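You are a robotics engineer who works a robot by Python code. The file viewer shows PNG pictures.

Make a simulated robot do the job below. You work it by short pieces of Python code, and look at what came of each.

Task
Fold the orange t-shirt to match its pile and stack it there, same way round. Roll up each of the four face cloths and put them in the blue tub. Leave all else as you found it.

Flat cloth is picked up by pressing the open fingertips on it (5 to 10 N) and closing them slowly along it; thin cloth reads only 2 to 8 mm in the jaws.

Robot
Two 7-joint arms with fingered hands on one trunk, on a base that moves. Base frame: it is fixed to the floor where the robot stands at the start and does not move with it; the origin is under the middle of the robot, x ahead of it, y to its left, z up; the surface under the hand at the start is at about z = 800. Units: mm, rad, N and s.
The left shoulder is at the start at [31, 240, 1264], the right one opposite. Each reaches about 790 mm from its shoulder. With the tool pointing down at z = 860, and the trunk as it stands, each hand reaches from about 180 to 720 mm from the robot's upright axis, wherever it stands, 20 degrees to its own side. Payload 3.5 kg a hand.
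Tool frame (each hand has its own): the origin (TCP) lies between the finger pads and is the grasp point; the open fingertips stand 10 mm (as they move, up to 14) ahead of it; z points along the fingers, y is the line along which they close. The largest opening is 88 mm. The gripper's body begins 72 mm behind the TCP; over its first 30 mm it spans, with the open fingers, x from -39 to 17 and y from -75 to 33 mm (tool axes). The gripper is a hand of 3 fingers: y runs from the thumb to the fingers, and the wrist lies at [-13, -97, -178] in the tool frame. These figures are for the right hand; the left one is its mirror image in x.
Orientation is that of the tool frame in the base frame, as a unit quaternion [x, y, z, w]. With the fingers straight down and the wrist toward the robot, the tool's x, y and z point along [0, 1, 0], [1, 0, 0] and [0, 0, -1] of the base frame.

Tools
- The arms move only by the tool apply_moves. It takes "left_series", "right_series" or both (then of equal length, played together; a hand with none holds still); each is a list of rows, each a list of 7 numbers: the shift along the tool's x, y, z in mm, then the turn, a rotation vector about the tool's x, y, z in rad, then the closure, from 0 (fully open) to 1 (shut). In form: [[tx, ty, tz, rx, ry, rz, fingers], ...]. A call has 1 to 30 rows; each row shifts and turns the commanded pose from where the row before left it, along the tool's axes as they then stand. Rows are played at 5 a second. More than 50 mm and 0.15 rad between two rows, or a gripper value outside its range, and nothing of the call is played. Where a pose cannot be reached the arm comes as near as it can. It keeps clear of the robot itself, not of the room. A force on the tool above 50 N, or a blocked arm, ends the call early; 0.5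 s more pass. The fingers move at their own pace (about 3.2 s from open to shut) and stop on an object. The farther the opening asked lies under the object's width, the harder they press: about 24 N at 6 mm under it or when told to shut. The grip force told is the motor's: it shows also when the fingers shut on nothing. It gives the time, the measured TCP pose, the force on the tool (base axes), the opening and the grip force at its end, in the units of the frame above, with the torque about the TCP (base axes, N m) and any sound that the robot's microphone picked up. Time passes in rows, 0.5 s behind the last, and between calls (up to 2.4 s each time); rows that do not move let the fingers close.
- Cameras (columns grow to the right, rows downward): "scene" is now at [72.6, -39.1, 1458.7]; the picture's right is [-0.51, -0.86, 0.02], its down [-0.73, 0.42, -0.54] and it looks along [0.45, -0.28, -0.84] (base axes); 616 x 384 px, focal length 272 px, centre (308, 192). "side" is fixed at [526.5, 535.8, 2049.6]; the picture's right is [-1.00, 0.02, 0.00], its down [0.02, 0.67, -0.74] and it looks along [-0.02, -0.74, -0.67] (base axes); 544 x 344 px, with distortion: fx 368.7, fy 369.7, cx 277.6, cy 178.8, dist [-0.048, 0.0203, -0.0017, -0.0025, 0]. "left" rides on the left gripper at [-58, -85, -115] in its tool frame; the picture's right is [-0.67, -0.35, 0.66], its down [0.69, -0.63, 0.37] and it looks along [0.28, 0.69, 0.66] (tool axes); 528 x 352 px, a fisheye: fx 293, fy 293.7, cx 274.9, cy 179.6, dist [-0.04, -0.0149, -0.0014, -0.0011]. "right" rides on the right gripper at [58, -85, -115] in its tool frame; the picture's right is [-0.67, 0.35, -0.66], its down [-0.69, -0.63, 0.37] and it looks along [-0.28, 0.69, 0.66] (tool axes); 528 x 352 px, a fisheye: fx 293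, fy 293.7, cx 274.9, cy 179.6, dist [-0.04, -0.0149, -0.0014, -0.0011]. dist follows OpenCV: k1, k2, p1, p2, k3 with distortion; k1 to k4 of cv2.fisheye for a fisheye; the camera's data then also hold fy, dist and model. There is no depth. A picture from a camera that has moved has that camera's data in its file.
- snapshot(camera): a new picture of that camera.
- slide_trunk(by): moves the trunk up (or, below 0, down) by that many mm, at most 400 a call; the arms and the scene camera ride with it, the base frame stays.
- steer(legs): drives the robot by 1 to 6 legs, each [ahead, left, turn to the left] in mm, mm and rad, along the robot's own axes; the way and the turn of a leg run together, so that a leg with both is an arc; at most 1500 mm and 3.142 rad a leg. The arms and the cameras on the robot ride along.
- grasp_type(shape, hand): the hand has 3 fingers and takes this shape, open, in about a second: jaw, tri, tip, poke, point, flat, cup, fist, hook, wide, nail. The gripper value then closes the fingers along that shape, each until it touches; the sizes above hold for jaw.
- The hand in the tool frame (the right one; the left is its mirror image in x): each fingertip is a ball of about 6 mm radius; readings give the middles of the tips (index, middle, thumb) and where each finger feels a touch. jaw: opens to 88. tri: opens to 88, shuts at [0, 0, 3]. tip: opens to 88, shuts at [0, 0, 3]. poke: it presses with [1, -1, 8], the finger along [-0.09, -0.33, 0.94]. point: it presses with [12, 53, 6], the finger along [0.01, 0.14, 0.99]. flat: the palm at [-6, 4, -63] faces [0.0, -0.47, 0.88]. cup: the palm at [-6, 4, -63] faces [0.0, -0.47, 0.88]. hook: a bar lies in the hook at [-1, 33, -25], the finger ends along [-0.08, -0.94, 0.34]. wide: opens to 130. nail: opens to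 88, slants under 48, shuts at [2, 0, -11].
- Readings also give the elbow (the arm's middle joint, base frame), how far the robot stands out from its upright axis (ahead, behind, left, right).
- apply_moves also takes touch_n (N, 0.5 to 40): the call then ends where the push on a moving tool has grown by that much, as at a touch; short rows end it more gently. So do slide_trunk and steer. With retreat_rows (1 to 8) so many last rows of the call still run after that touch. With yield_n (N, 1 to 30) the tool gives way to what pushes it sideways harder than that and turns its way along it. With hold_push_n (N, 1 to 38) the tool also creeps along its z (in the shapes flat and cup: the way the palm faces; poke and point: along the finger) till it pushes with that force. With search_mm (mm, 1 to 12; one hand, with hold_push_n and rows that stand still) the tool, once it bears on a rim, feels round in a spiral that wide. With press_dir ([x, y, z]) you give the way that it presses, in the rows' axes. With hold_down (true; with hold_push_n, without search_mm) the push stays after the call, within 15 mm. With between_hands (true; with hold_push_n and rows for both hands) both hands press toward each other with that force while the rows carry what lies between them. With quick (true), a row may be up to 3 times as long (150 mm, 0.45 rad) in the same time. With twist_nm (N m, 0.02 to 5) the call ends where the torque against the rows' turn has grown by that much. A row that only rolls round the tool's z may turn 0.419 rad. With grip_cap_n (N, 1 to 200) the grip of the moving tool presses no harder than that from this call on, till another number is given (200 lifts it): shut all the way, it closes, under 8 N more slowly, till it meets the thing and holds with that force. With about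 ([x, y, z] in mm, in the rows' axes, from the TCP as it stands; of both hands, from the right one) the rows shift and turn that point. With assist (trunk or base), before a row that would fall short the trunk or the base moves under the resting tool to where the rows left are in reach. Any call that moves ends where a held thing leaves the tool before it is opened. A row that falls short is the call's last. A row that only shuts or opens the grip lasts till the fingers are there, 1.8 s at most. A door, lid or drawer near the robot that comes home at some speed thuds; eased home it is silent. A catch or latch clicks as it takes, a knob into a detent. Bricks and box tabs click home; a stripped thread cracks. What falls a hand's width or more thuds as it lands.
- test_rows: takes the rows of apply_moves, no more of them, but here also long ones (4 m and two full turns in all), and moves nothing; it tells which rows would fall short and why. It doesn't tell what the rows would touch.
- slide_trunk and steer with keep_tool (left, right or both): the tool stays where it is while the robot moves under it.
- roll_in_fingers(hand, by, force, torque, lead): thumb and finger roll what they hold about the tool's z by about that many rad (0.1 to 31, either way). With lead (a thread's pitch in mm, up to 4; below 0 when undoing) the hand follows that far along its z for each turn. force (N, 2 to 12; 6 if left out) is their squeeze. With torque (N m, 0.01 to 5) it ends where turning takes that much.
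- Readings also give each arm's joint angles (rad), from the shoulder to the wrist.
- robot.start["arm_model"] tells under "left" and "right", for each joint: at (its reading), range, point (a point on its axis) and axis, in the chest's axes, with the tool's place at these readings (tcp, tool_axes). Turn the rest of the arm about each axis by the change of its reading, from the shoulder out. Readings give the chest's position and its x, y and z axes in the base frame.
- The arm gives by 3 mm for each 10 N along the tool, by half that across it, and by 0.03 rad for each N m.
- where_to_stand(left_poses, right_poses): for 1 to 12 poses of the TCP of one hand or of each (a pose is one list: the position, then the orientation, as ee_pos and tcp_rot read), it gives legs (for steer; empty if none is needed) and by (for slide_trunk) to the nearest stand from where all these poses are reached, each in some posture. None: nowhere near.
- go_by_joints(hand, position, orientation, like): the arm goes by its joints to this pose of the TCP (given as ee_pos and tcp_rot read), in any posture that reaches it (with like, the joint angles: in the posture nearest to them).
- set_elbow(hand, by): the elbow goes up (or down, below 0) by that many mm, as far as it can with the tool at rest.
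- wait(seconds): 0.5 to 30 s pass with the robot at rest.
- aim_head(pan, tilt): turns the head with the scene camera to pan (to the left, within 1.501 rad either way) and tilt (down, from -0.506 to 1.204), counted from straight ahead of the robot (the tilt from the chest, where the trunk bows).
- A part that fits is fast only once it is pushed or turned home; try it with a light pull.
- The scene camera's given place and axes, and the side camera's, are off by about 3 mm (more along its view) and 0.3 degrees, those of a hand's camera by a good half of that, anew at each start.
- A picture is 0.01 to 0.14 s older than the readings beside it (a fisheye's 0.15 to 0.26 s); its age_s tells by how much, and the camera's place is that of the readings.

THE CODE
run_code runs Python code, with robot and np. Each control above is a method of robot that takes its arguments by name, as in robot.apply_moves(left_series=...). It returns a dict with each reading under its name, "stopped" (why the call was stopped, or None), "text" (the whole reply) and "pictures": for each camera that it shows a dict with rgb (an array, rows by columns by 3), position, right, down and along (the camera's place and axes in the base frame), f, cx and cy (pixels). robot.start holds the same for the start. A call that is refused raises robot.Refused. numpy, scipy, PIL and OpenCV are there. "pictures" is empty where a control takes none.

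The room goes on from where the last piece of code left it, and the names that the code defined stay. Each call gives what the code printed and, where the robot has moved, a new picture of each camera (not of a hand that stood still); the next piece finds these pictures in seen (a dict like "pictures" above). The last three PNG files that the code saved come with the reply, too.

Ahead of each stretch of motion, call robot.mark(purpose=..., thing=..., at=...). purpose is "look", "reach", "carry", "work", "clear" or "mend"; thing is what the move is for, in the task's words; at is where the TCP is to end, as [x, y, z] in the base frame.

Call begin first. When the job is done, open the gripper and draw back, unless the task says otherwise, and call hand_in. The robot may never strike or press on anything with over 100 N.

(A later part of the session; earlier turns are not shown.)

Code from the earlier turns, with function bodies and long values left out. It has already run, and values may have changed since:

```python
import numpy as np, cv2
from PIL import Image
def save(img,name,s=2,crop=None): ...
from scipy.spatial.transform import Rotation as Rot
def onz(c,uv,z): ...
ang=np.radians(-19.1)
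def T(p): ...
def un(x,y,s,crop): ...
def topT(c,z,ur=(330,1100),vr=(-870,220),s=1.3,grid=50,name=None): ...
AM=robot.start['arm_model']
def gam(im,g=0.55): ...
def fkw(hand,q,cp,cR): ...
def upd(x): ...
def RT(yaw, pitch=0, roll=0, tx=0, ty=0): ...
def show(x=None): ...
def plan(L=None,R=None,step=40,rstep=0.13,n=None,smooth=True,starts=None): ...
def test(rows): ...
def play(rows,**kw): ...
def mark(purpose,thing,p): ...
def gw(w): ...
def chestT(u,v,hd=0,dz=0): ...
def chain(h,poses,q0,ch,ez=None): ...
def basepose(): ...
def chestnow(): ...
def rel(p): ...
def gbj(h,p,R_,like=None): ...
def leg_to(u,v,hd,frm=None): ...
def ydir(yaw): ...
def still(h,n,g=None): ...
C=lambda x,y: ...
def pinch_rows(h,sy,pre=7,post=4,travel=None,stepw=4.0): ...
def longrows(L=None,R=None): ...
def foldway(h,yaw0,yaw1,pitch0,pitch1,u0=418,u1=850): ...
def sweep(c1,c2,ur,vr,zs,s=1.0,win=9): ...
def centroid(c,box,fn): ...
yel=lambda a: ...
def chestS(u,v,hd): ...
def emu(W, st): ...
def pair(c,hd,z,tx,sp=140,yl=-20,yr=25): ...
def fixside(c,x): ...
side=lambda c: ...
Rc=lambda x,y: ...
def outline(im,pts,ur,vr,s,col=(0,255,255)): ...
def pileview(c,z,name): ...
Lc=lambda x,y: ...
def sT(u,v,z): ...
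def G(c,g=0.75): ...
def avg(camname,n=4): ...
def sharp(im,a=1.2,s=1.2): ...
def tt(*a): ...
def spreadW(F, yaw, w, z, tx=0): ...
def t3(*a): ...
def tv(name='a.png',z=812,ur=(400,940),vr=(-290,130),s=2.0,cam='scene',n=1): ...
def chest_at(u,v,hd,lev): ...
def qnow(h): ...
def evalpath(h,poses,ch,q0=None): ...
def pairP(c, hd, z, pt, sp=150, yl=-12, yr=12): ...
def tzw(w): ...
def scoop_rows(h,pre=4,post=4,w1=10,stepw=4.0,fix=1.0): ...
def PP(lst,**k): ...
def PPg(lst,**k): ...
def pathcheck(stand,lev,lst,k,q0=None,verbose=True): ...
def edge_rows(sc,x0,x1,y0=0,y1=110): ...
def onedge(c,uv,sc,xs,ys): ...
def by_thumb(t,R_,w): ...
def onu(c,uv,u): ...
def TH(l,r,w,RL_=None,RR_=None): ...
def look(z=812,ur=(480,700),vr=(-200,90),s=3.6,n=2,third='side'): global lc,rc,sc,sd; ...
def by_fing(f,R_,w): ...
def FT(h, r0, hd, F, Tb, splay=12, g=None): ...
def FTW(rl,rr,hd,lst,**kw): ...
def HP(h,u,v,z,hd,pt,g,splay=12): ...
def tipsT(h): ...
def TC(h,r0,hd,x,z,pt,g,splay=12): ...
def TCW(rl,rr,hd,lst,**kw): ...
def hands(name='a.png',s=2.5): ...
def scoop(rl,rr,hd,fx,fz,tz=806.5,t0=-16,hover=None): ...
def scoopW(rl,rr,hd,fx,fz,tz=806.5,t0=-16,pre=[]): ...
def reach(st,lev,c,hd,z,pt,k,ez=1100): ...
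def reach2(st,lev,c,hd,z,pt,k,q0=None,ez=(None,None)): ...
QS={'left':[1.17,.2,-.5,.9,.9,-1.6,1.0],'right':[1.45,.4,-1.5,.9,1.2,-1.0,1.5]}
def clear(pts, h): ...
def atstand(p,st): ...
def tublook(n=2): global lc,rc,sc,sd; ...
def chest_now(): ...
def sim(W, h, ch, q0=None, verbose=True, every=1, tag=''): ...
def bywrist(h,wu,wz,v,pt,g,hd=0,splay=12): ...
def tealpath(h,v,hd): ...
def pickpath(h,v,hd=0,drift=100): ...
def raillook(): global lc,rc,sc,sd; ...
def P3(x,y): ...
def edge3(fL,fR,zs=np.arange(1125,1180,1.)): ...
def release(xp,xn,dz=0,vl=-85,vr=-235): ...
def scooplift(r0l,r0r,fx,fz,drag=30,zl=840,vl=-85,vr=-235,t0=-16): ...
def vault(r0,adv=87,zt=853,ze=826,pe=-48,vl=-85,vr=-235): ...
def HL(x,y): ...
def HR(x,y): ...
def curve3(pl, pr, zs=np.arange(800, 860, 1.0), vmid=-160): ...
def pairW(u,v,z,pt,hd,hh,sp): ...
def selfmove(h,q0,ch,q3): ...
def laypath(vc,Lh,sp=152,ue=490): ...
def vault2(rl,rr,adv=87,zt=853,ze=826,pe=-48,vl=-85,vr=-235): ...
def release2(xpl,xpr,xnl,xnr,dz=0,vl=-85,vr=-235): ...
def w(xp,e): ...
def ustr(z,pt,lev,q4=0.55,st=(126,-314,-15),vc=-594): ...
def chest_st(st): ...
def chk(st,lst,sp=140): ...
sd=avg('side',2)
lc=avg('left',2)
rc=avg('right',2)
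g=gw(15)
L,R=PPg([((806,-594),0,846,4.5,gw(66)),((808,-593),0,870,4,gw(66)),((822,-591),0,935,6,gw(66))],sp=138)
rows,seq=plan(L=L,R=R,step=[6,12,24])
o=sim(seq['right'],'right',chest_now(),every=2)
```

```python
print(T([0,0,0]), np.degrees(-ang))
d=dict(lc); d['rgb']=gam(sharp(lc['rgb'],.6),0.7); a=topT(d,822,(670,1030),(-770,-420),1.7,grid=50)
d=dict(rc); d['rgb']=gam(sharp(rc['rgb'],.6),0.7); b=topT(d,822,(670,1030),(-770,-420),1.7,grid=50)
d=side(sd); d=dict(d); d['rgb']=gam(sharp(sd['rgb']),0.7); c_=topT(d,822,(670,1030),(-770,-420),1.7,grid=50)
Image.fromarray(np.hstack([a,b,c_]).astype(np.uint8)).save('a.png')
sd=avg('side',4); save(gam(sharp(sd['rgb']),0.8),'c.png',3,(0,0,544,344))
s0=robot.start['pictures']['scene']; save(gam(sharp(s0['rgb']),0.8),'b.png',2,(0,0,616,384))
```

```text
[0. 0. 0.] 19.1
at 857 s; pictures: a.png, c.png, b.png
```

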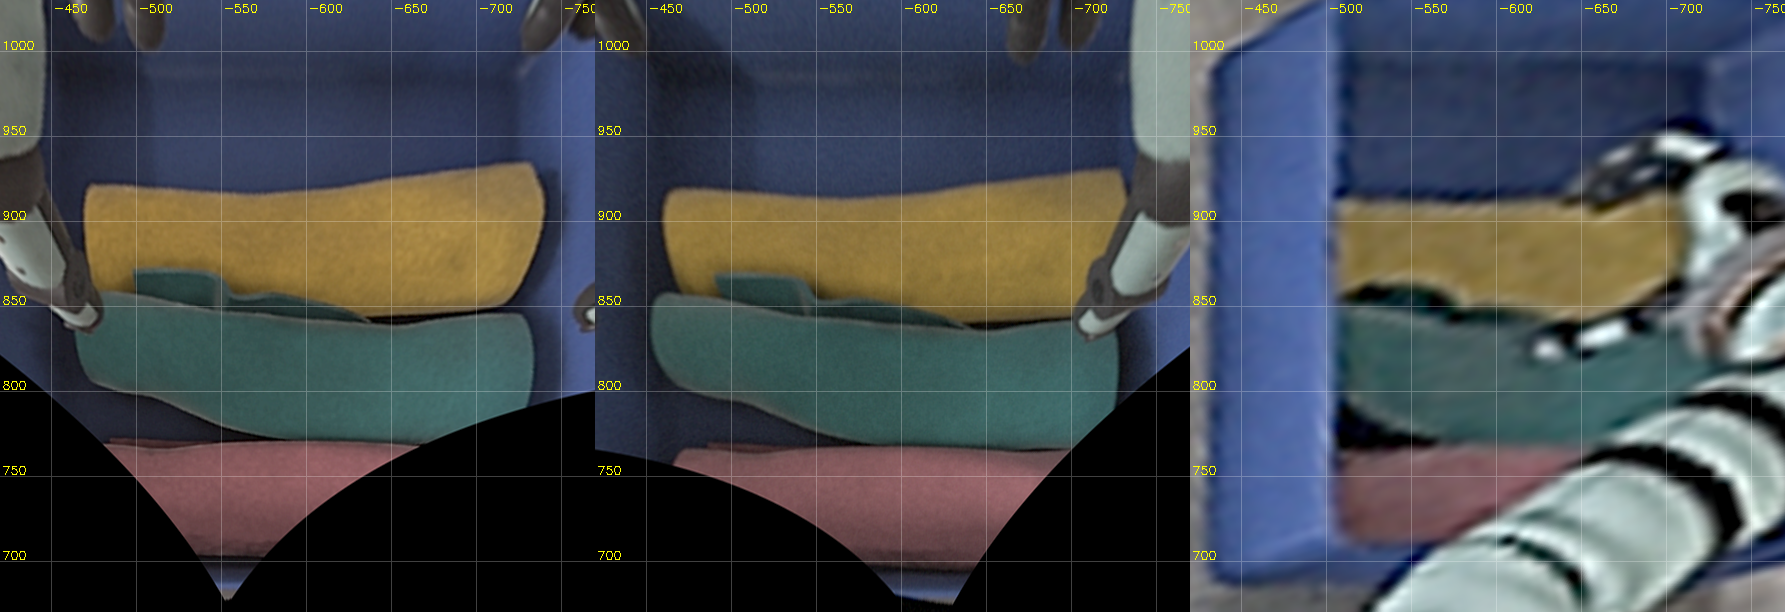

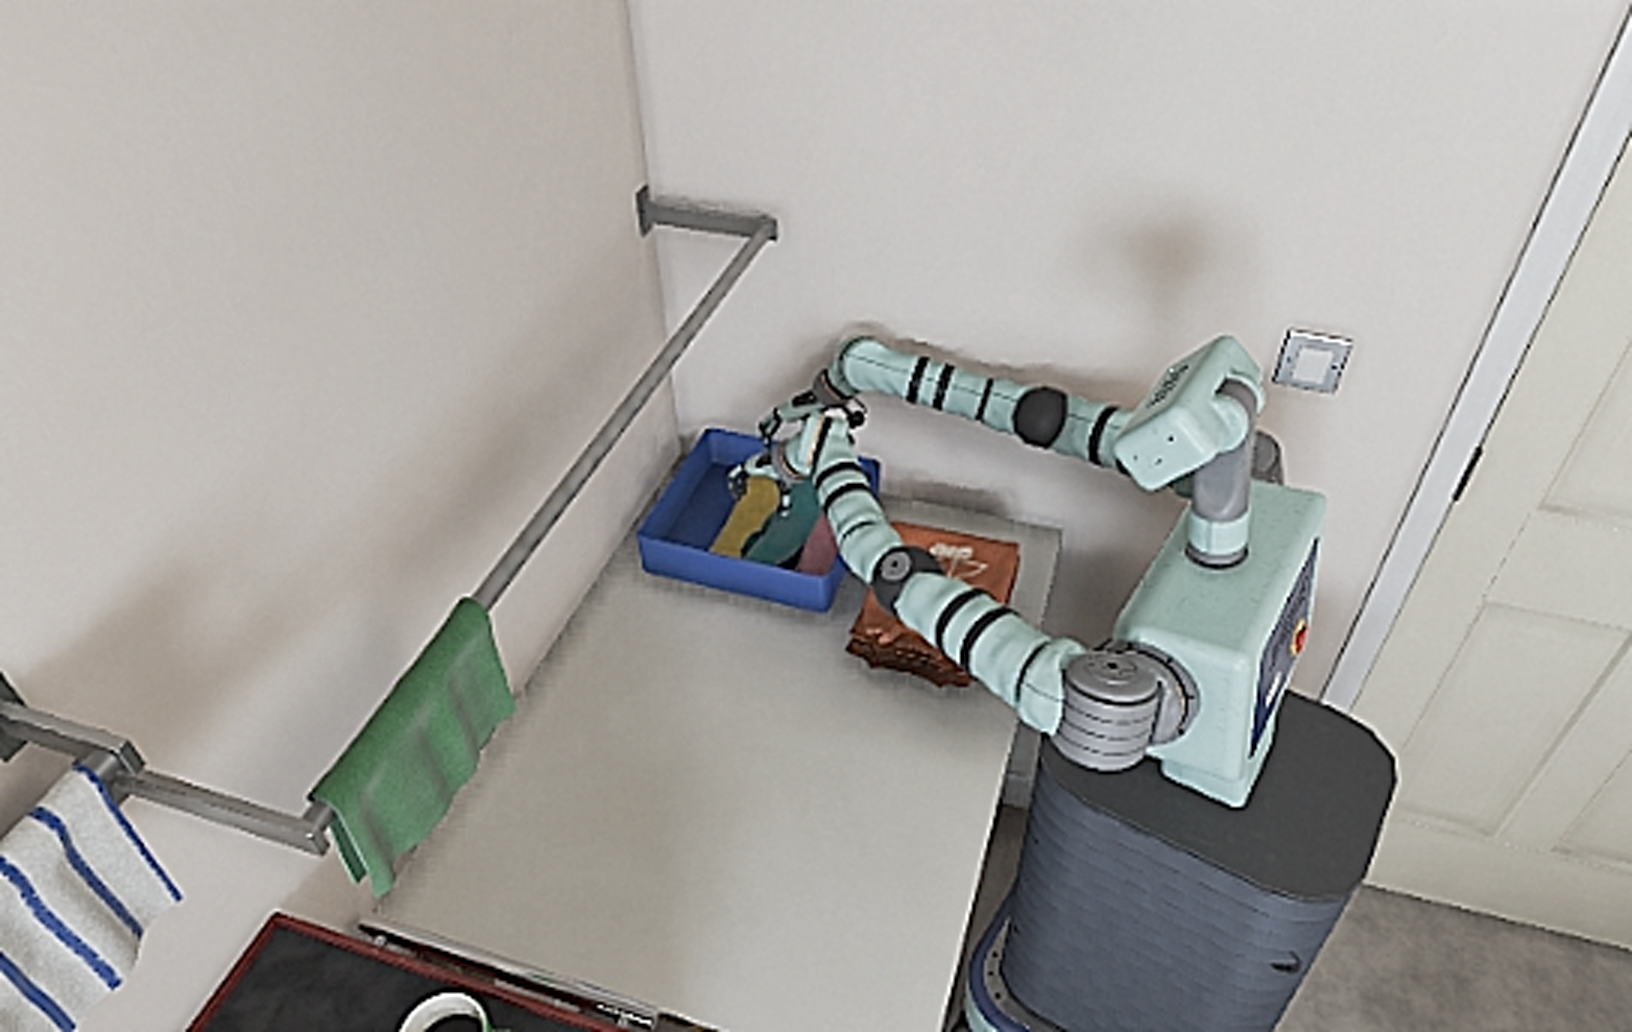

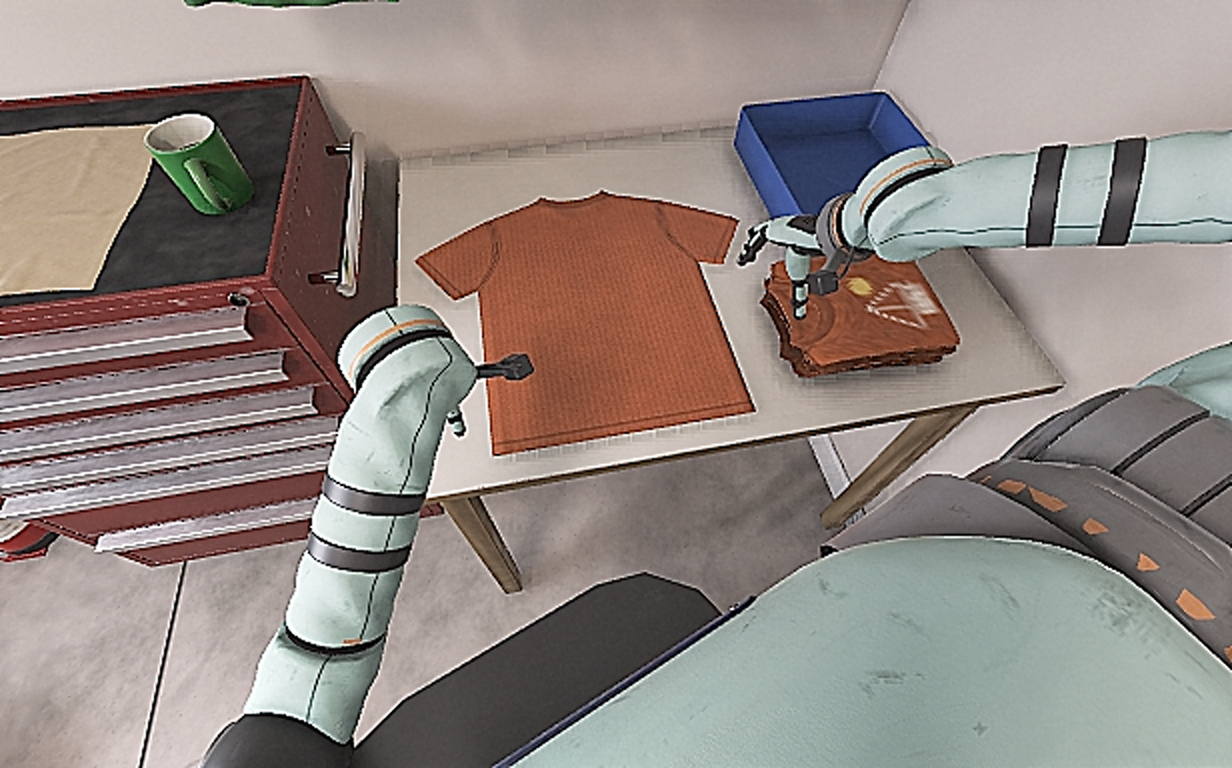

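```python
print('leg foot',T(onz(s0,(513/2,592/2),0)),T(onz(s0,(522/2,585/2),0)),T(onz(s0,(503/2,590/2),0)))
print('cab corner near',T(onz(s0,(272/2,281/2),966)),'far',T(onz(s0,(308/2,76/2),966)),T(onz(side(sd),(278/3,913/3),966)))
print('mug rim',t3((s0,(180/2,131/2)),(side(sd),(441/3,1022/3))))
CAB=((610,292,0),(1070,1200,968)); HAN=((650,228,875),(1020,300,905)); MUG=((715,335,960),(832,425,1070)); TAB=((368,-751,700),(1065,202,800))
def dbox(p,b): return np.linalg.norm(np.maximum(0,np.maximum(np.array(b[0])-p,p-np.array(b[1]))))
def clr2(pts,tp=None):
    sh,el,wr=pts[1],pts[3],pts[5]
    P=np.vstack([np.linspace(sh,el,10),np.linspace(el,wr,15)]+([np.linspace(wr,(wr+tp)/2,4)] if tp is not None else []))
    return [min(dbox(p,b) for p in P) for b in (CAB,HAN,MUG,TAB)]
print(QS if 'QS' in globals() else None)
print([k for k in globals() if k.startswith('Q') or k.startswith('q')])
```

```text
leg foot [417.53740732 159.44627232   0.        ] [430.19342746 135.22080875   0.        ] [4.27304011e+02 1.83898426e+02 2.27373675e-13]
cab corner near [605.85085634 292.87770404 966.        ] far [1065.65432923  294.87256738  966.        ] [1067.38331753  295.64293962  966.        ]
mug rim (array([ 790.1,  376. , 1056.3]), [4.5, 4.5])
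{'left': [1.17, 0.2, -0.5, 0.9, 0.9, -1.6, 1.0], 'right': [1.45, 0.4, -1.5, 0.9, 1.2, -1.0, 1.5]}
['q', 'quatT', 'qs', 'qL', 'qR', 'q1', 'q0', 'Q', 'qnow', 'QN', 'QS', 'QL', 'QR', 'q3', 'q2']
at 857 s; pictures: none, as the robot has not moved
```

```python
CAB=((605,293,0),(1070,1200,968))
def chest90(st,lev=-90):
    f={-90:(8,1171,6.8),-140:(28,1119,10.3),-40:(-8,1222,4.0),0:(-17,1262,2.3)}[lev]
    return np.array([st[0],st[1],0])+ydir(st[2])*f[0]+[0,0,f[1]],Rot.from_euler('z',st[2],degrees=True).as_matrix()@Rot.from_euler('y',f[2],degrees=True).as_matrix()
def railpose(h,tu,tv,tz,hd,pt,w=50,splay=12):
    sg=-1 if h=='left' else 1
    R_=Rot.from_euler('z',hd,degrees=True).as_matrix()@RT(sg*splay,pt)
    return by_thumb((tu,tv,tz),R_,w)
def follow(h,W,ch,q0,step=40):
    tp,tR,_,_=fkw(h,np.array(q0,float),*ch)
    rows,seq=plan(**{('L' if h=='left' else 'R'):W},step=step,starts={h:(tp,tR,0.3)})
    o=sim(seq[h],h,ch,q0=q0,verbose=False); lo,hi=np.array(AM[h]['range']).T
    return o,seq[h],[min((a[0]-lo).min(),(hi-a[0]).min()) for a in o]
res=[]
for st in [(115,60,0),(115,110,0),(115,150,0),(115,60,12),(115,110,12)]:
  for hd,pt in [(10,105),(20,105),(20,100)]:
    ch=chest90(st); s=''
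    for h,v in (('left',275),('right',127)):
        lowp=railpose(h,868,v,1134,hd,pt); hip=railpose(h,868,v,1164,hd,pt)
        pre=railpose(h,805,v-63*np.tan(np.radians(hd)),1125,hd,pt)
        p0=HP(h,790,v-90,1070,hd*.6,60,0.3)
        o,sq,m=follow(h,[p0,pre,lowp,hip],ch,qnow(h))
        c=np.min([clr2(a[2],s_[0]) for a,s_ in zip(o[-8:],sq[-8:])],0)
        s+=' | %s e%.0f m%.2f clr %s elb %s q %s'%(h[0],max(a[1] for a in o),min(m[-8:]),c.round(0),o[-2][2][3].round(0),o[-2][0].round(1))
    print(st,hd,pt,s)
```

```text
(115, 60, 0) 10 105  | l e0 m0.37 clr [ 57. 114.  59. 226.] elb [ 452.  394. 1082.] q [ 1.2  0.6 -1.1  1.  -1.1 -1.3  2.6] | r e13 m0.03 clr [227. 197. 237. 170.] elb [ 450.  -53. 1106.] q [ 1.5 -0.1 -1.   0.2 -1.5 -1.3  3. ]
(115, 60, 0) 20 105  | l e0 m0.50 clr [ 69. 114.  81. 219.] elb [ 461.  375. 1092.] q [ 1.3  0.6 -1.2  0.9 -0.9 -1.5  2.5] | r e14 m0.12 clr [245. 222. 251. 145.] elb [ 455.  -62. 1108.] q [ 1.5 -0.1  0.5  0.2 -0.7  1.2 -0.4]
(115, 60, 0) 20 100  | l e0 m0.61 clr [ 81. 129.  86. 233.] elb [ 460.  387. 1097.] q [ 1.3  0.6 -1.2  1.  -0.8 -1.4  2.4] | r e5 m0.13 clr [247. 232. 251. 148.] elb [ 456.  -62. 1112.] q [ 1.5 -0.1  0.5  0.2 -0.7  1.1 -0.4]
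(115, 110, 0) 10 105  | l e0 m0.41 clr [ 57. 114.  57. 226.] elb [ 464.  413. 1091.] q [ 1.3  0.5 -1.2  0.9 -1.  -1.4  2.6] | r e2 m0.03 clr [226. 197. 234. 136.] elb [ 462.  -49. 1091.] q [ 1.4  0.1 -1.   0.4 -1.6 -1.3  3. ]
(115, 110, 0) 20 105  | l e0 m0.52 clr [ 69. 114.  78. 219.] elb [ 471.  388. 1098.] q [ 1.4  0.5 -1.3  0.9 -0.8 -1.6  2.5] | r e1 m0.16 clr [241. 218. 248. 139.] elb [ 462.  -35. 1104.] q [ 1.4 -0.   0.2  0.2 -0.5  1.3 -0.4]
(115, 110, 0) 20 100  | l e0 m0.62 clr [ 81. 129.  84. 233.] elb [ 470.  401. 1104.] q [ 1.4  0.5 -1.3  1.  -0.7 -1.5  2.4] | r e0 m0.29 clr [245. 228. 249. 142.] elb [ 446.  -41. 1056.] q [ 1.3 -0.1  0.2  0.6 -0.5  0.9 -0.2]
(115, 150, 0) 10 105  | l e0 m0.42 clr [ 57. 114.  56. 226.] elb [ 471.  422. 1097.] q [ 1.4  0.5 -1.3  0.9 -0.9 -1.5  2.6] | r e0 m0.12 clr [225. 197. 234. 131.] elb [ 436.   11. 1046.] q [ 1.2 -0.2  0.5  0.6 -0.7  1.  -0.4]
(115, 150, 0) 20 105  | l e0 m0.51 clr [ 70. 114.  77. 219.] elb [ 475.  393. 1103.] q [ 1.4  0.4 -1.4  0.8 -0.7 -1.6  2.5] | r e0 m0.41 clr [241. 218. 248. 139.] elb [ 451.  -26. 1054.] q [ 1.2  0.   0.   0.5 -0.4  1.1 -0.3]
(115, 150, 0) 20 100  | l e0 m0.61 clr [ 82. 129.  82. 233.] elb [ 476.  407. 1110.] q [ 1.4  0.4 -1.3  0.9 -0.6 -1.6  2.4] | r e0 m0.42 clr [245. 228. 249. 143.] elb [ 443.  -33. 1035.] q [ 1.2  0.   0.   0.7 -0.3  0.8 -0.1]
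(115, 60, 12) 10 105  | l e5 m0.03 clr [ 58. 114.  62. 226.] elb [ 423.  302. 1099.] q [ 1.4  0.1 -0.9  0.3 -1.5 -1.3  3. ] | r e0 m0.38 clr [225. 197. 234. 150.] elb [ 495. -110. 1043.] q [ 1.2  0.3 -0.7  0.8 -1.7 -1.1  2.6]
(115, 60, 12) 20 105  | l e9 m0.16 clr [ 76. 114.  82. 219.] elb [ 423.  276. 1106.] q [ 1.5  0.1 -1.4  0.2 -0.9 -1.4  2.8] | r e0 m0.21 clr [241. 218. 248. 118.] elb [ 453.  -36. 1014.] q [ 1.1 -0.1  0.4  0.8 -0.8  0.9 -0.2]
(115, 60, 12) 20 100  | l e0 m0.17 clr [ 87. 129.  86. 233.] elb [ 424.  275. 1110.] q [ 1.5  0.1 -1.4  0.2 -0.9 -1.3  2.8] | r e0 m0.24 clr [245. 228. 249. 123.] elb [ 446.  -36. 1005.] q [ 1.1 -0.1  0.4  0.9 -0.8  0.7 -0. ]
(115, 110, 12) 10 105  | l e9 m0.04 clr [ 59. 114.  62. 226.] elb [ 422.  315. 1106.] q [ 1.5  0.  -1.5  0.2 -0.9 -1.4  3. ] | r e0 m0.37 clr [225. 197. 234. 117.] elb [ 484.  -95. 1016.] q [ 1.   0.4 -0.5  1.  -1.9 -1.   2.6]
(115, 110, 12) 20 105  | l e14 m0.16 clr [ 76. 114.  81. 219.] elb [ 420.  301. 1108.] q [ 1.5 -0.  -1.5  0.2 -0.8 -1.4  2.8] | r e0 m0.40 clr [241. 218. 248. 115.] elb [454. -30. 990.] q [ 1.   0.   0.2  1.  -0.5  0.8 -0.1]
(115, 110, 12) 20 100  | l e6 m0.16 clr [ 87. 129.  85. 233.] elb [ 421.  299. 1113.] q [ 1.6 -0.  -1.5  0.2 -0.7 -1.3  2.7] | r e0 m0.43 clr [245. 228. 249. 120.] elb [450. -35. 984.] q [ 1.   0.   0.2  1.1 -0.5  0.6  0. ]
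at 857 s; pictures: none, as the robot has not moved
```

```python
mark('reach','green face cloth',(857,275,1165))
x=upd(robot.steer(legs=[leg_to(115,130,0)]))
if not x['stopped']: x=upd(robot.slide_trunk(by=50))
show()
sc=avg('scene',3); sd=avg('side',3)
save(gam(sharp(sc['rgb']),0.8),'a.png',4,(130,0,430,200))
save(gam(sharp(sd['rgb']),0.8),'c.png',6,(60,180,260,344))
```

```text
t 861.7 stopped: None
left p [ 844.1  107.2 1004.9] y [0.99 0.06 0.13] z [ 0.13  0.03 -0.99] F [ 0.4 -0.8 -0.1] w 67.6 f 0.1 elb [ 463.  240. 1169.] q [1.66, -0.033, -0.454, 0.286, 0.569, -1.22, 1.038]
right p [ 881.3  -27.8 1009. ] y [0.88 0.46 0.12] z [ 0.12  0.02 -0.99] F [-3.3  0.3  1. ] w 68.1 f 0.0 elb [ 488. -104. 1172.] q [1.56, 0.344, -0.347, 0.272, 1.227, -1.112, -0.15]
base [120. 124.] -0.3 chest [ 130.  125. 1170.] [0.9384, -0.324, -0.1201] [-247.0, 207.0] [820.0, 260.0, 310.0, 310.0]
  > stops so far: 1
at 862 s; pictures: scene, right, left, side, a.png, c.png
```

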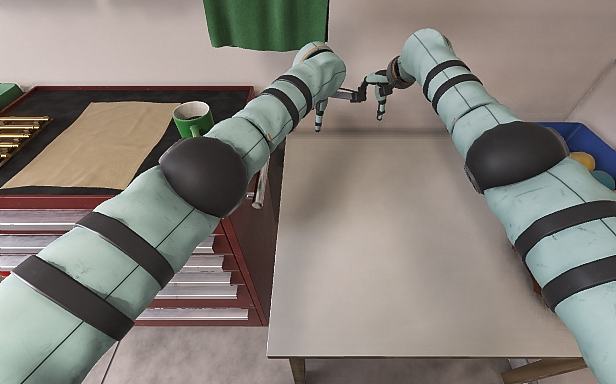

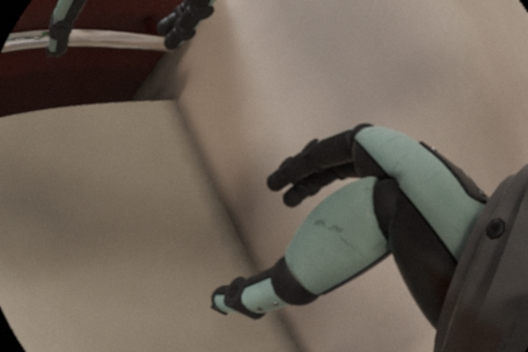

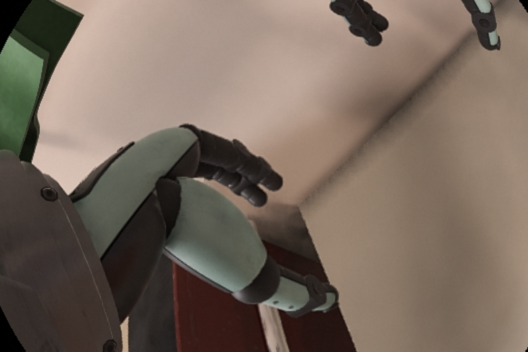

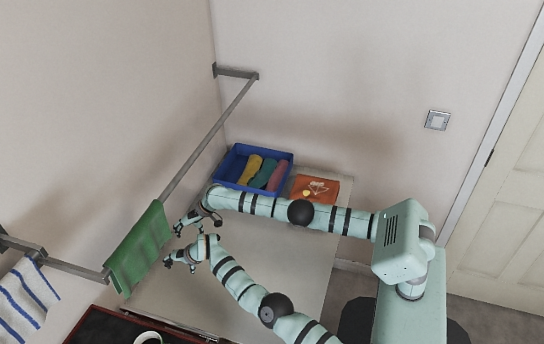

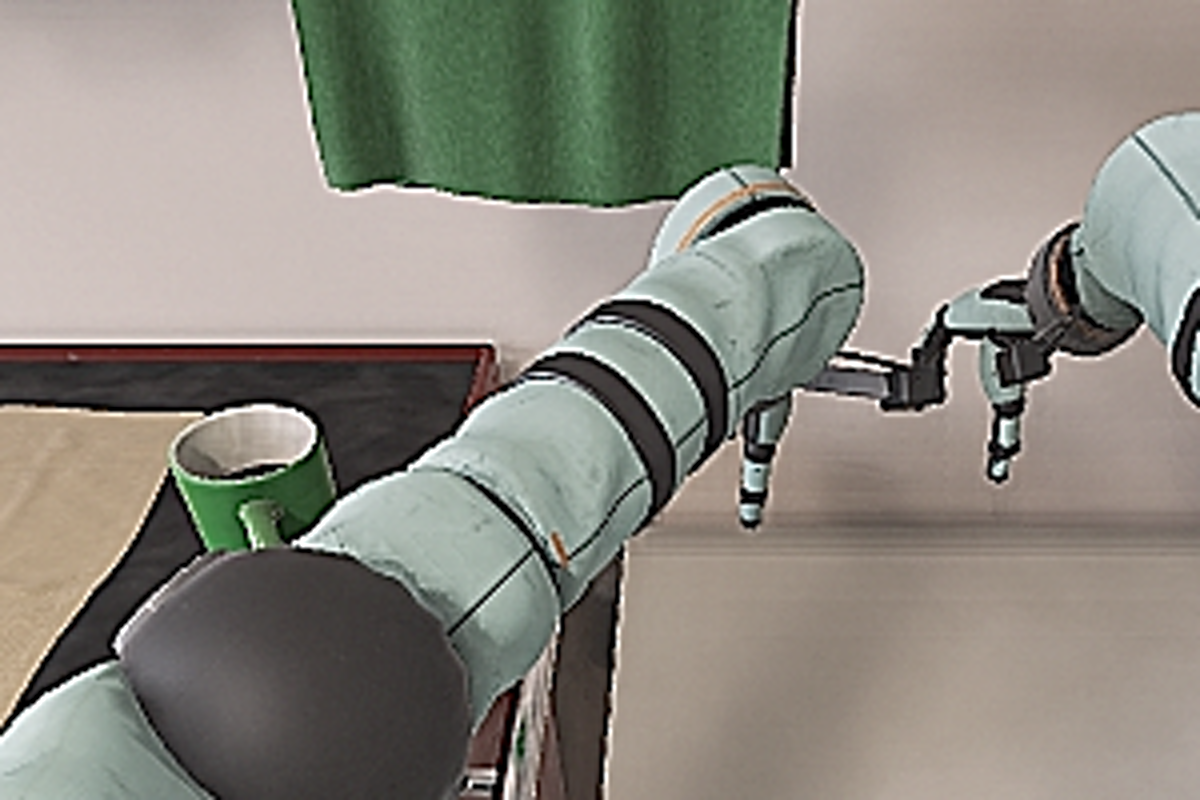

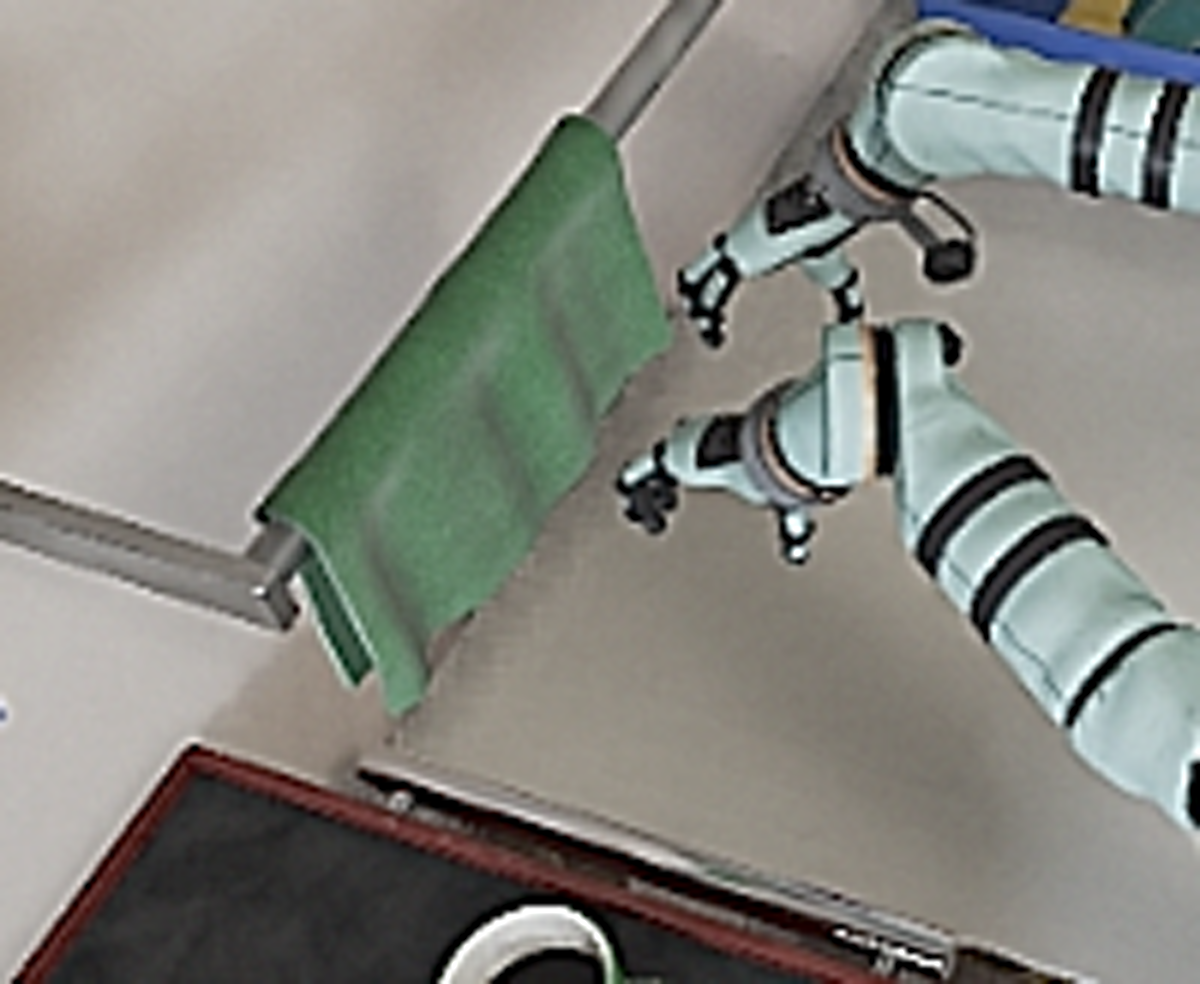

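```python
S=side(sd)
A=lambda x,y: un(x,y,4,(130,0)); C=lambda x,y: un(x,y,6,(60,180))
print('cloth left corner',t3((sc,A(330,188)),(S,C(393,714))))
print('cloth right corner',t3((sc,A(778,172)),(S,C(671,345))))
print('mug rim centre',t3((sc,A(246,443)),(S,C(530,972))),t3((sc,A(246,443)),(s0,(180/2,131/2))))
for z in (1050,1056): print(z,[T(onz(sc,A(*p),z)).round(0) for p in [(171,452),(321,432),(250,405),(240,481)]])
print('handle top root',t3((sc,A(258,505)),(s0,(196/2,164/2))))
for z in (1030,1040): print('handle',z,[T(onz(sc,A(*p),z)).round(0) for p in [(258,505),(268,545)]],[T(onz(s0,p,z)).round(0) for p in [(196/2,164/2),(208/2,190/2)]])
save(gam(sharp(s0['rgb']),0.8),'b.png',10,(60,45,140,120))
for z in (1150,): print([T(onz(S,C(*p),z)).round(0)[:2].tolist() for p in [(393,714),(420,700),(430,660),(432,637),(470,612),(510,575),(535,535),(560,495),(592,455),(598,415),(630,378),(671,345)]]); print([T(onz(sc,A(*p),z)).round(0)[:2].tolist() for p in [(330,188),(385,183),(440,190),(500,200),(600,206),(660,200),(778,172)]])
```

```text
cloth left corner (array([ 862.4,  323.6, 1157.1]), [1.7, 1.7])
cloth right corner (array([ 846.8,   97.7, 1165.2]), [5.7, 5.7])
mug rim centre (array([ 787.3,  376.8, 1056. ]), [3.6, 3.6]) (array([ 794. ,  382.9, 1049.6]), [0.7, 0.7])
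1050 [array([ 783.,  421., 1050.]), array([ 803.,  344., 1050.]), array([ 832.,  392., 1050.]), array([ 755.,  375., 1050.])]
1056 [array([ 774.,  415., 1056.]), array([ 793.,  340., 1056.]), array([ 822.,  387., 1056.]), array([ 746.,  370., 1056.])]
handle top root (array([ 804.3,  395.5, 1000. ]), [1.4, 1.4])
handle 1030 [array([ 763.,  374., 1030.]), array([ 727.,  359., 1030.])] [array([ 755.,  369., 1030.]), array([ 701.,  345., 1030.])]
handle 1040 [array([ 748.,  367., 1040.]), array([ 713.,  352., 1040.])] [array([ 739.,  360., 1040.]), array([ 687.,  337., 1040.])]
[[868.0, 319.0], [860.0, 309.0], [868.0, 290.0], [874.0, 280.0], [864.0, 263.0], [857.0, 240.0], [858.0, 217.0], [859.0, 193.0], [856.0, 167.0], [866.0, 145.0], [862.0, 120.0], [853.0, 94.0]]
[[878.0, 330.0], [885.0, 302.0], [876.0, 271.0], [862.0, 237.0], [854.0, 185.0], [862.0, 154.0], [901.0, 90.0]]
at 862 s; pictures: b.png
```

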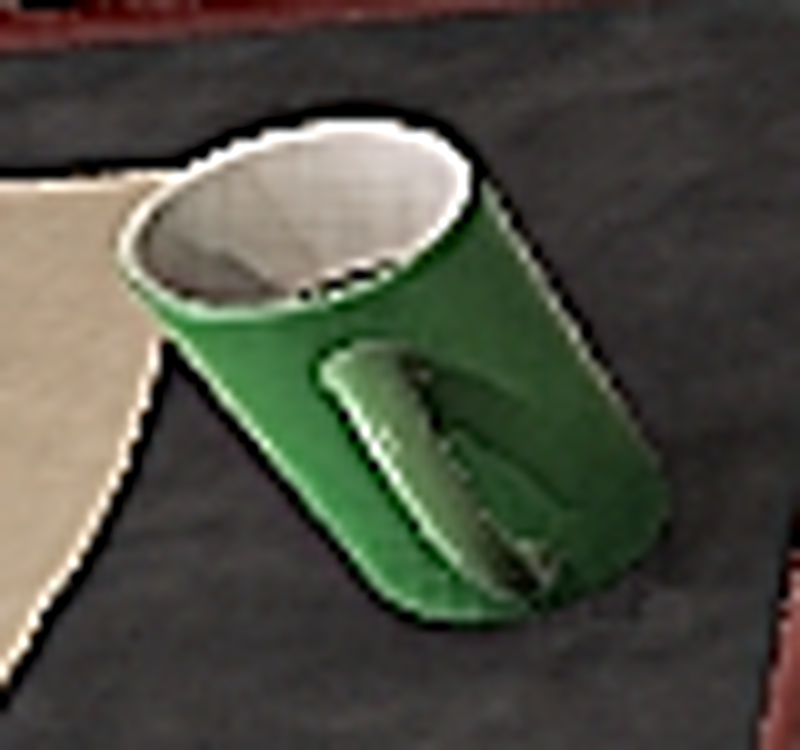

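```python
HANDLE=((710,348,980),(752,376,1043))
def dmug(p):
    r=max(0,np.hypot(p[0]-787,p[1]-379)-41); return min(np.hypot(r,max(0,p[2]-1057)),dbox(p,HANDLE))
def clr3(pts,tp):
    sh,el,wr=pts[1],pts[3],pts[5]
    P=np.vstack([np.linspace(sh,el,10),np.linspace(el,wr,20),np.linspace(wr,(wr+tp)/2,4)])
    return 'cab %.0f han %.0f mug %.0f tab %.0f'%(min(dbox(p,CAB) for p in P),min(dbox(p,HAN) for p in P),min(dmug(p) for p in P),min(dbox(p,TAB) for p in P))
SPL={'left':12,'right':17}
def RH(h,hd,pt): return Rot.from_euler('z',hd,degrees=True).as_matrix()@RT((-1 if h=='left' else 1)*SPL[h],pt)
def byw(h,w,hd,pt,g):
    R_=RH(h,hd,pt); return (np.array(w,float)-R_@np.array([-13 if h=='right' else 13,-97,-178.]),R_,g)
def simshow(seq,h,every=2,q0=None):
    o=sim(seq,h,chest_now(),q0=q0,verbose=False); lo,hi=np.array(AM[h]['range']).T
    for i,(a,s_) in enumerate(zip(o,seq)):
        if i%every==every-1 or i==len(o)-1: print(h[0],i,np.round(s_[0]),'e%.0f m%.2f'%(a[1],min((a[0]-lo).min(),(hi-a[0]).min())),a[0].round(1),'elb',a[2][3].round(0),'wr',a[2][5].round(0),clr3(a[2],s_[0]))
    return o
hd=20; VP={'left':270,'right':140}; W={}; W2={}
for h in ('left','right'):
    pre=by_thumb((812,VP[h]-24,1128),RH(h,hd,105),56)
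    wp=pre[0]+pre[1]@np.array([-13 if h=='right' else 13,-97,-178.]); print(h,'pre wrist',wp.round(0))
    du=wp[0]-665
    W[h]=[byw(h,(668+du,wp[1]-55,1115),17,35,gw(60)),byw(h,(638+du,wp[1]-30,1062),19,65,gw(56)),byw(h,(640+du,wp[1]-12,1035),20,88,gw(56)),pre]
    W2[h]=[by_thumb((880,VP[h],1136),RH(h,hd,105),56),by_thumb((880,VP[h],1167),RH(h,hd,110),50)]
    print([np.round(a[0]) for a in W[h]])
rows,seq=plan(L=W['left'],R=W['right'],step=35); test(rows)
r2,s2=plan(L=W2['left'],R=W2['right'],step=20,starts={h:W[h][-1] for h in W})
for h in W: o=simshow(seq[h]+s2[h],h,3)
```

```text
left pre wrist [ 653.  216. 1024.]
[array([ 835.,  181., 1022.]), array([ 826.,  220., 1070.]), array([ 809.,  235., 1121.]), array([ 803.,  235., 1159.])]
right pre wrist [ 672.   32. 1027.]
[array([ 830.,   67., 1020.]), array([ 820.,  105., 1067.]), array([ 803.,  120., 1118.]), array([ 798.,  121., 1159.])]
16 rows; ['every row is in reach']
l 2 [ 837.  168. 1016.] e0 m0.58 [ 1.2  0.2 -0.6  1.1  0.3 -1.4  1.3] elb [ 464.  337. 1056.] wr [ 670.  152. 1130.] cab 134 han 182 mug 181 tab 273
l 5 [ 832.  200. 1038.] e0 m0.70 [ 1.1  0.3 -0.7  1.3 -0.1 -1.4  1.4] elb [ 450.  379. 1027.] wr [ 638.  172. 1092.] cab 111 han 165 mug 159 tab 265
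l 8 [ 826.  220. 1070.] e0 m0.77 [ 1.1  0.4 -0.8  1.4 -0.4 -1.3  1.6] elb [ 444.  404. 1021.] wr [ 626.  185. 1062.] cab 95 han 160 mug 146 tab 254
l 11 [ 813.  233. 1108.] e0 m0.84 [ 1.1  0.4 -0.9  1.4 -0.7 -1.4  1.8] elb [ 442.  421. 1023.] wr [ 624.  200. 1041.] cab 81 han 140 mug 135 tab 240
l 14 [ 805.  235. 1146.] e0 m0.86 [ 1.1  0.5 -1.   1.3 -1.  -1.4  2. ] elb [ 449.  423. 1036.] wr [ 643.  211. 1027.] cab 68 han 123 mug 131 tab 227
l 17 [ 852.  252. 1161.] e0 m0.69 [ 1.2  0.4 -1.   0.9 -1.1 -1.4  2.3] elb [ 467.  393. 1063.] wr [ 702.  232. 1026.] cab 70 han 121 mug 100 tab 228
l 20 [ 871.  259. 1177.] e0 m0.55 [ 1.3  0.3 -1.   0.7 -1.1 -1.4  2.4] elb [ 475.  372. 1081.] wr [ 727.  241. 1036.] cab 81 han 131 mug 87 tab 239
l 21 [ 870.  259. 1194.] e0 m0.54 [ 1.3  0.4 -1.   0.7 -1.1 -1.4  2.5] elb [ 477.  372. 1088.] wr [ 731.  243. 1047.] cab 90 han 142 mug 85 tab 250
r 2 [ 837.   52. 1016.] e0 m0.79 [ 1.1  0.4 -0.4  1.2  0.9 -1.   0.2] elb [ 452. -159. 1038.] wr [ 692.  -31. 1131.] cab 302 han 275 mug 329 tab 238
r 5 [ 825.   87. 1035.] e0 m0.72 [ 0.9  0.3 -0.4  1.4  0.6 -0.7  0.2] elb [ 425. -151.  994.] wr [ 656.  -10. 1091.] cab 272 han 247 mug 303 tab 194
r 8 [ 820.  105. 1067.] e0 m0.63 [ 0.9  0.2 -0.3  1.4  0.3 -0.3  0. ] elb [ 408. -133.  970.] wr [ 645.    2. 1062.] cab 258 han 236 mug 289 tab 170
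r 11 [ 806.  119. 1104.] e0 m0.54 [ 0.8  0.1 -0.3  1.3  0.1  0.1 -0.1] elb [ 399. -111.  959.] wr [ 643.   17. 1040.] cab 248 han 232 mug 277 tab 159
r 14 [ 799.  121. 1145.] e0 m0.50 [ 0.9  0.1 -0.3  1.2  0.   0.6 -0.3] elb [408. -94. 969.] wr [ 661.   28. 1028.] cab 248 han 233 mug 270 tab 169
r 17 [ 846.  139. 1161.] e0 m0.45 [ 1.2  0.1 -0.2  0.6 -0.1  1.  -0.4] elb [ 453.  -56. 1042.] wr [ 720.   50. 1029.] cab 236 han 217 mug 247 tab 229
r 20 [ 866.  145. 1177.] e5 m0.15 [ 1.4  0.  -0.4  0.2  0.   1.3 -0.5] elb [ 471.  -23. 1111.] wr [ 739.   57. 1042.] cab 238 han 219 mug 243 tab 242
r 21 [ 864.  144. 1194.] e7 m0.16 [ 1.5  0.  -0.4  0.2  0.1  1.3 -0.5] elb [ 473.  -23. 1116.] wr [ 742.   57. 1054.] cab 245 han 226 mug 247 tab 254
at 862 s; pictures: scene, side
```

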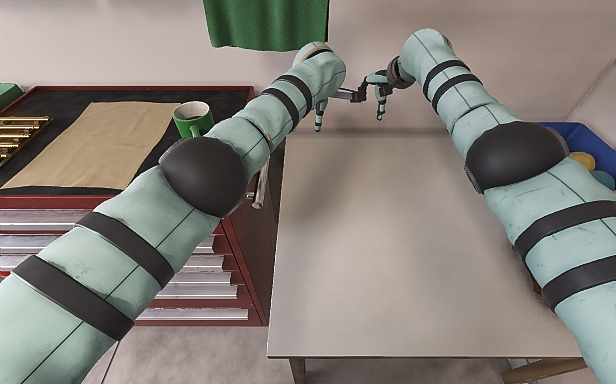

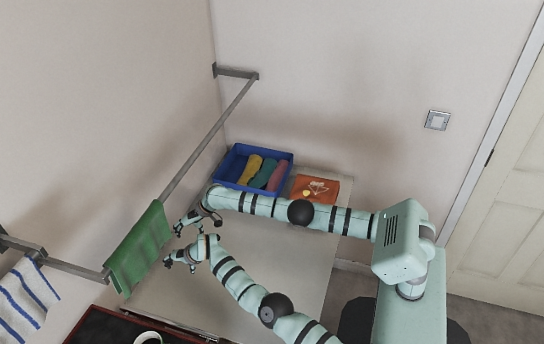

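```python
for h in ('left','right'):
    pre=by_thumb((812,VP[h]-24,1133),RH(h,hd,103),56)
    wp=pre[0]+pre[1]@np.array([-13 if h=='right' else 13,-97,-178.]); du=wp[0]-665
    W[h]=[byw(h,(672+du,wp[1]-55,1118),17,35,gw(60)),byw(h,(645+du,wp[1]-30,1068),19,65,gw(56)),byw(h,(648+du,wp[1]-12,1044),20,88,gw(56)),pre]
rows,seq=plan(L=W['left'],R=W['right'],step=35); ok=test(rows)
o=simshow(seq['left'],'left',3)
if ok:
    x=play(rows,grip_cap_n=16); show(); raillook()
```

```text
16 rows; ['every row is in reach']
l 2 [ 838.  167. 1019.] e0 m0.58 [ 1.2  0.2 -0.6  1.1  0.3 -1.4  1.3] elb [ 464.  336. 1057.] wr [ 670.  151. 1132.] cab 136 han 184 mug 183 tab 275
l 5 [ 834.  199. 1042.] e0 m0.69 [ 1.1  0.3 -0.7  1.3 -0.  -1.4  1.4] elb [ 452.  378. 1030.] wr [ 640.  171. 1096.] cab 114 han 170 mug 160 tab 269
l 8 [ 830.  218. 1076.] e0 m0.77 [ 1.1  0.4 -0.8  1.4 -0.4 -1.3  1.6] elb [ 447.  401. 1025.] wr [ 630.  184. 1068.] cab 99 han 164 mug 146 tab 260
l 11 [ 818.  231. 1117.] e0 m0.83 [ 1.1  0.4 -0.9  1.4 -0.7 -1.4  1.8] elb [ 446.  418. 1029.] wr [ 629.  198. 1049.] cab 86 han 148 mug 137 tab 248
l 14 [ 807.  235. 1154.] e0 m0.86 [ 1.1  0.5 -0.9  1.3 -0.9 -1.4  2. ] elb [ 451.  424. 1040.] wr [ 643.  210. 1038.] cab 75 han 134 mug 133 tab 238
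l 15 [ 804.  236. 1165.] e0 m0.87 [ 1.1  0.5 -1.   1.3 -1.  -1.5  2.1] elb [ 453.  423. 1044.] wr [ 650.  214. 1035.] cab 73 han 131 mug 132 tab 235
t 866.2 stopped: None
left p [ 799.9  237.6 1166.6] y [-0.14 -0.27  0.95] z [0.91 0.33 0.23] F [ 6.9 -0.3 -0.9] w 56.5 f 0.1 elb [ 449.  428. 1048.] q [1.134, 0.489, -0.976, 1.304, -0.974, -1.477, 2.061]
right p [ 797.4  122.6 1164.2] y [-0.31  0.2   0.93] z [0.91 0.33 0.23] F [-7.2 -0.1 -0.1] w 58.9 f 0.0 elb [409. -83. 976.] q [0.923, 0.058, -0.201, 1.166, -0.105, 0.627, -0.291]
base [120. 124.] -0.3 chest [ 128.  126. 1171.] [0.9385, -0.3242, -0.1186] [-247.0, 207.0] [700.0, 260.0, 380.0, 300.0]
  > left joints allow a turn about the tool's z of: [3.84, -0.349]
  > right joints allow a turn about the tool's z of: [0.524, -3.316]
  > stops so far: 1
at 866 s; pictures: scene, right, left, side, a.png, b.png
```

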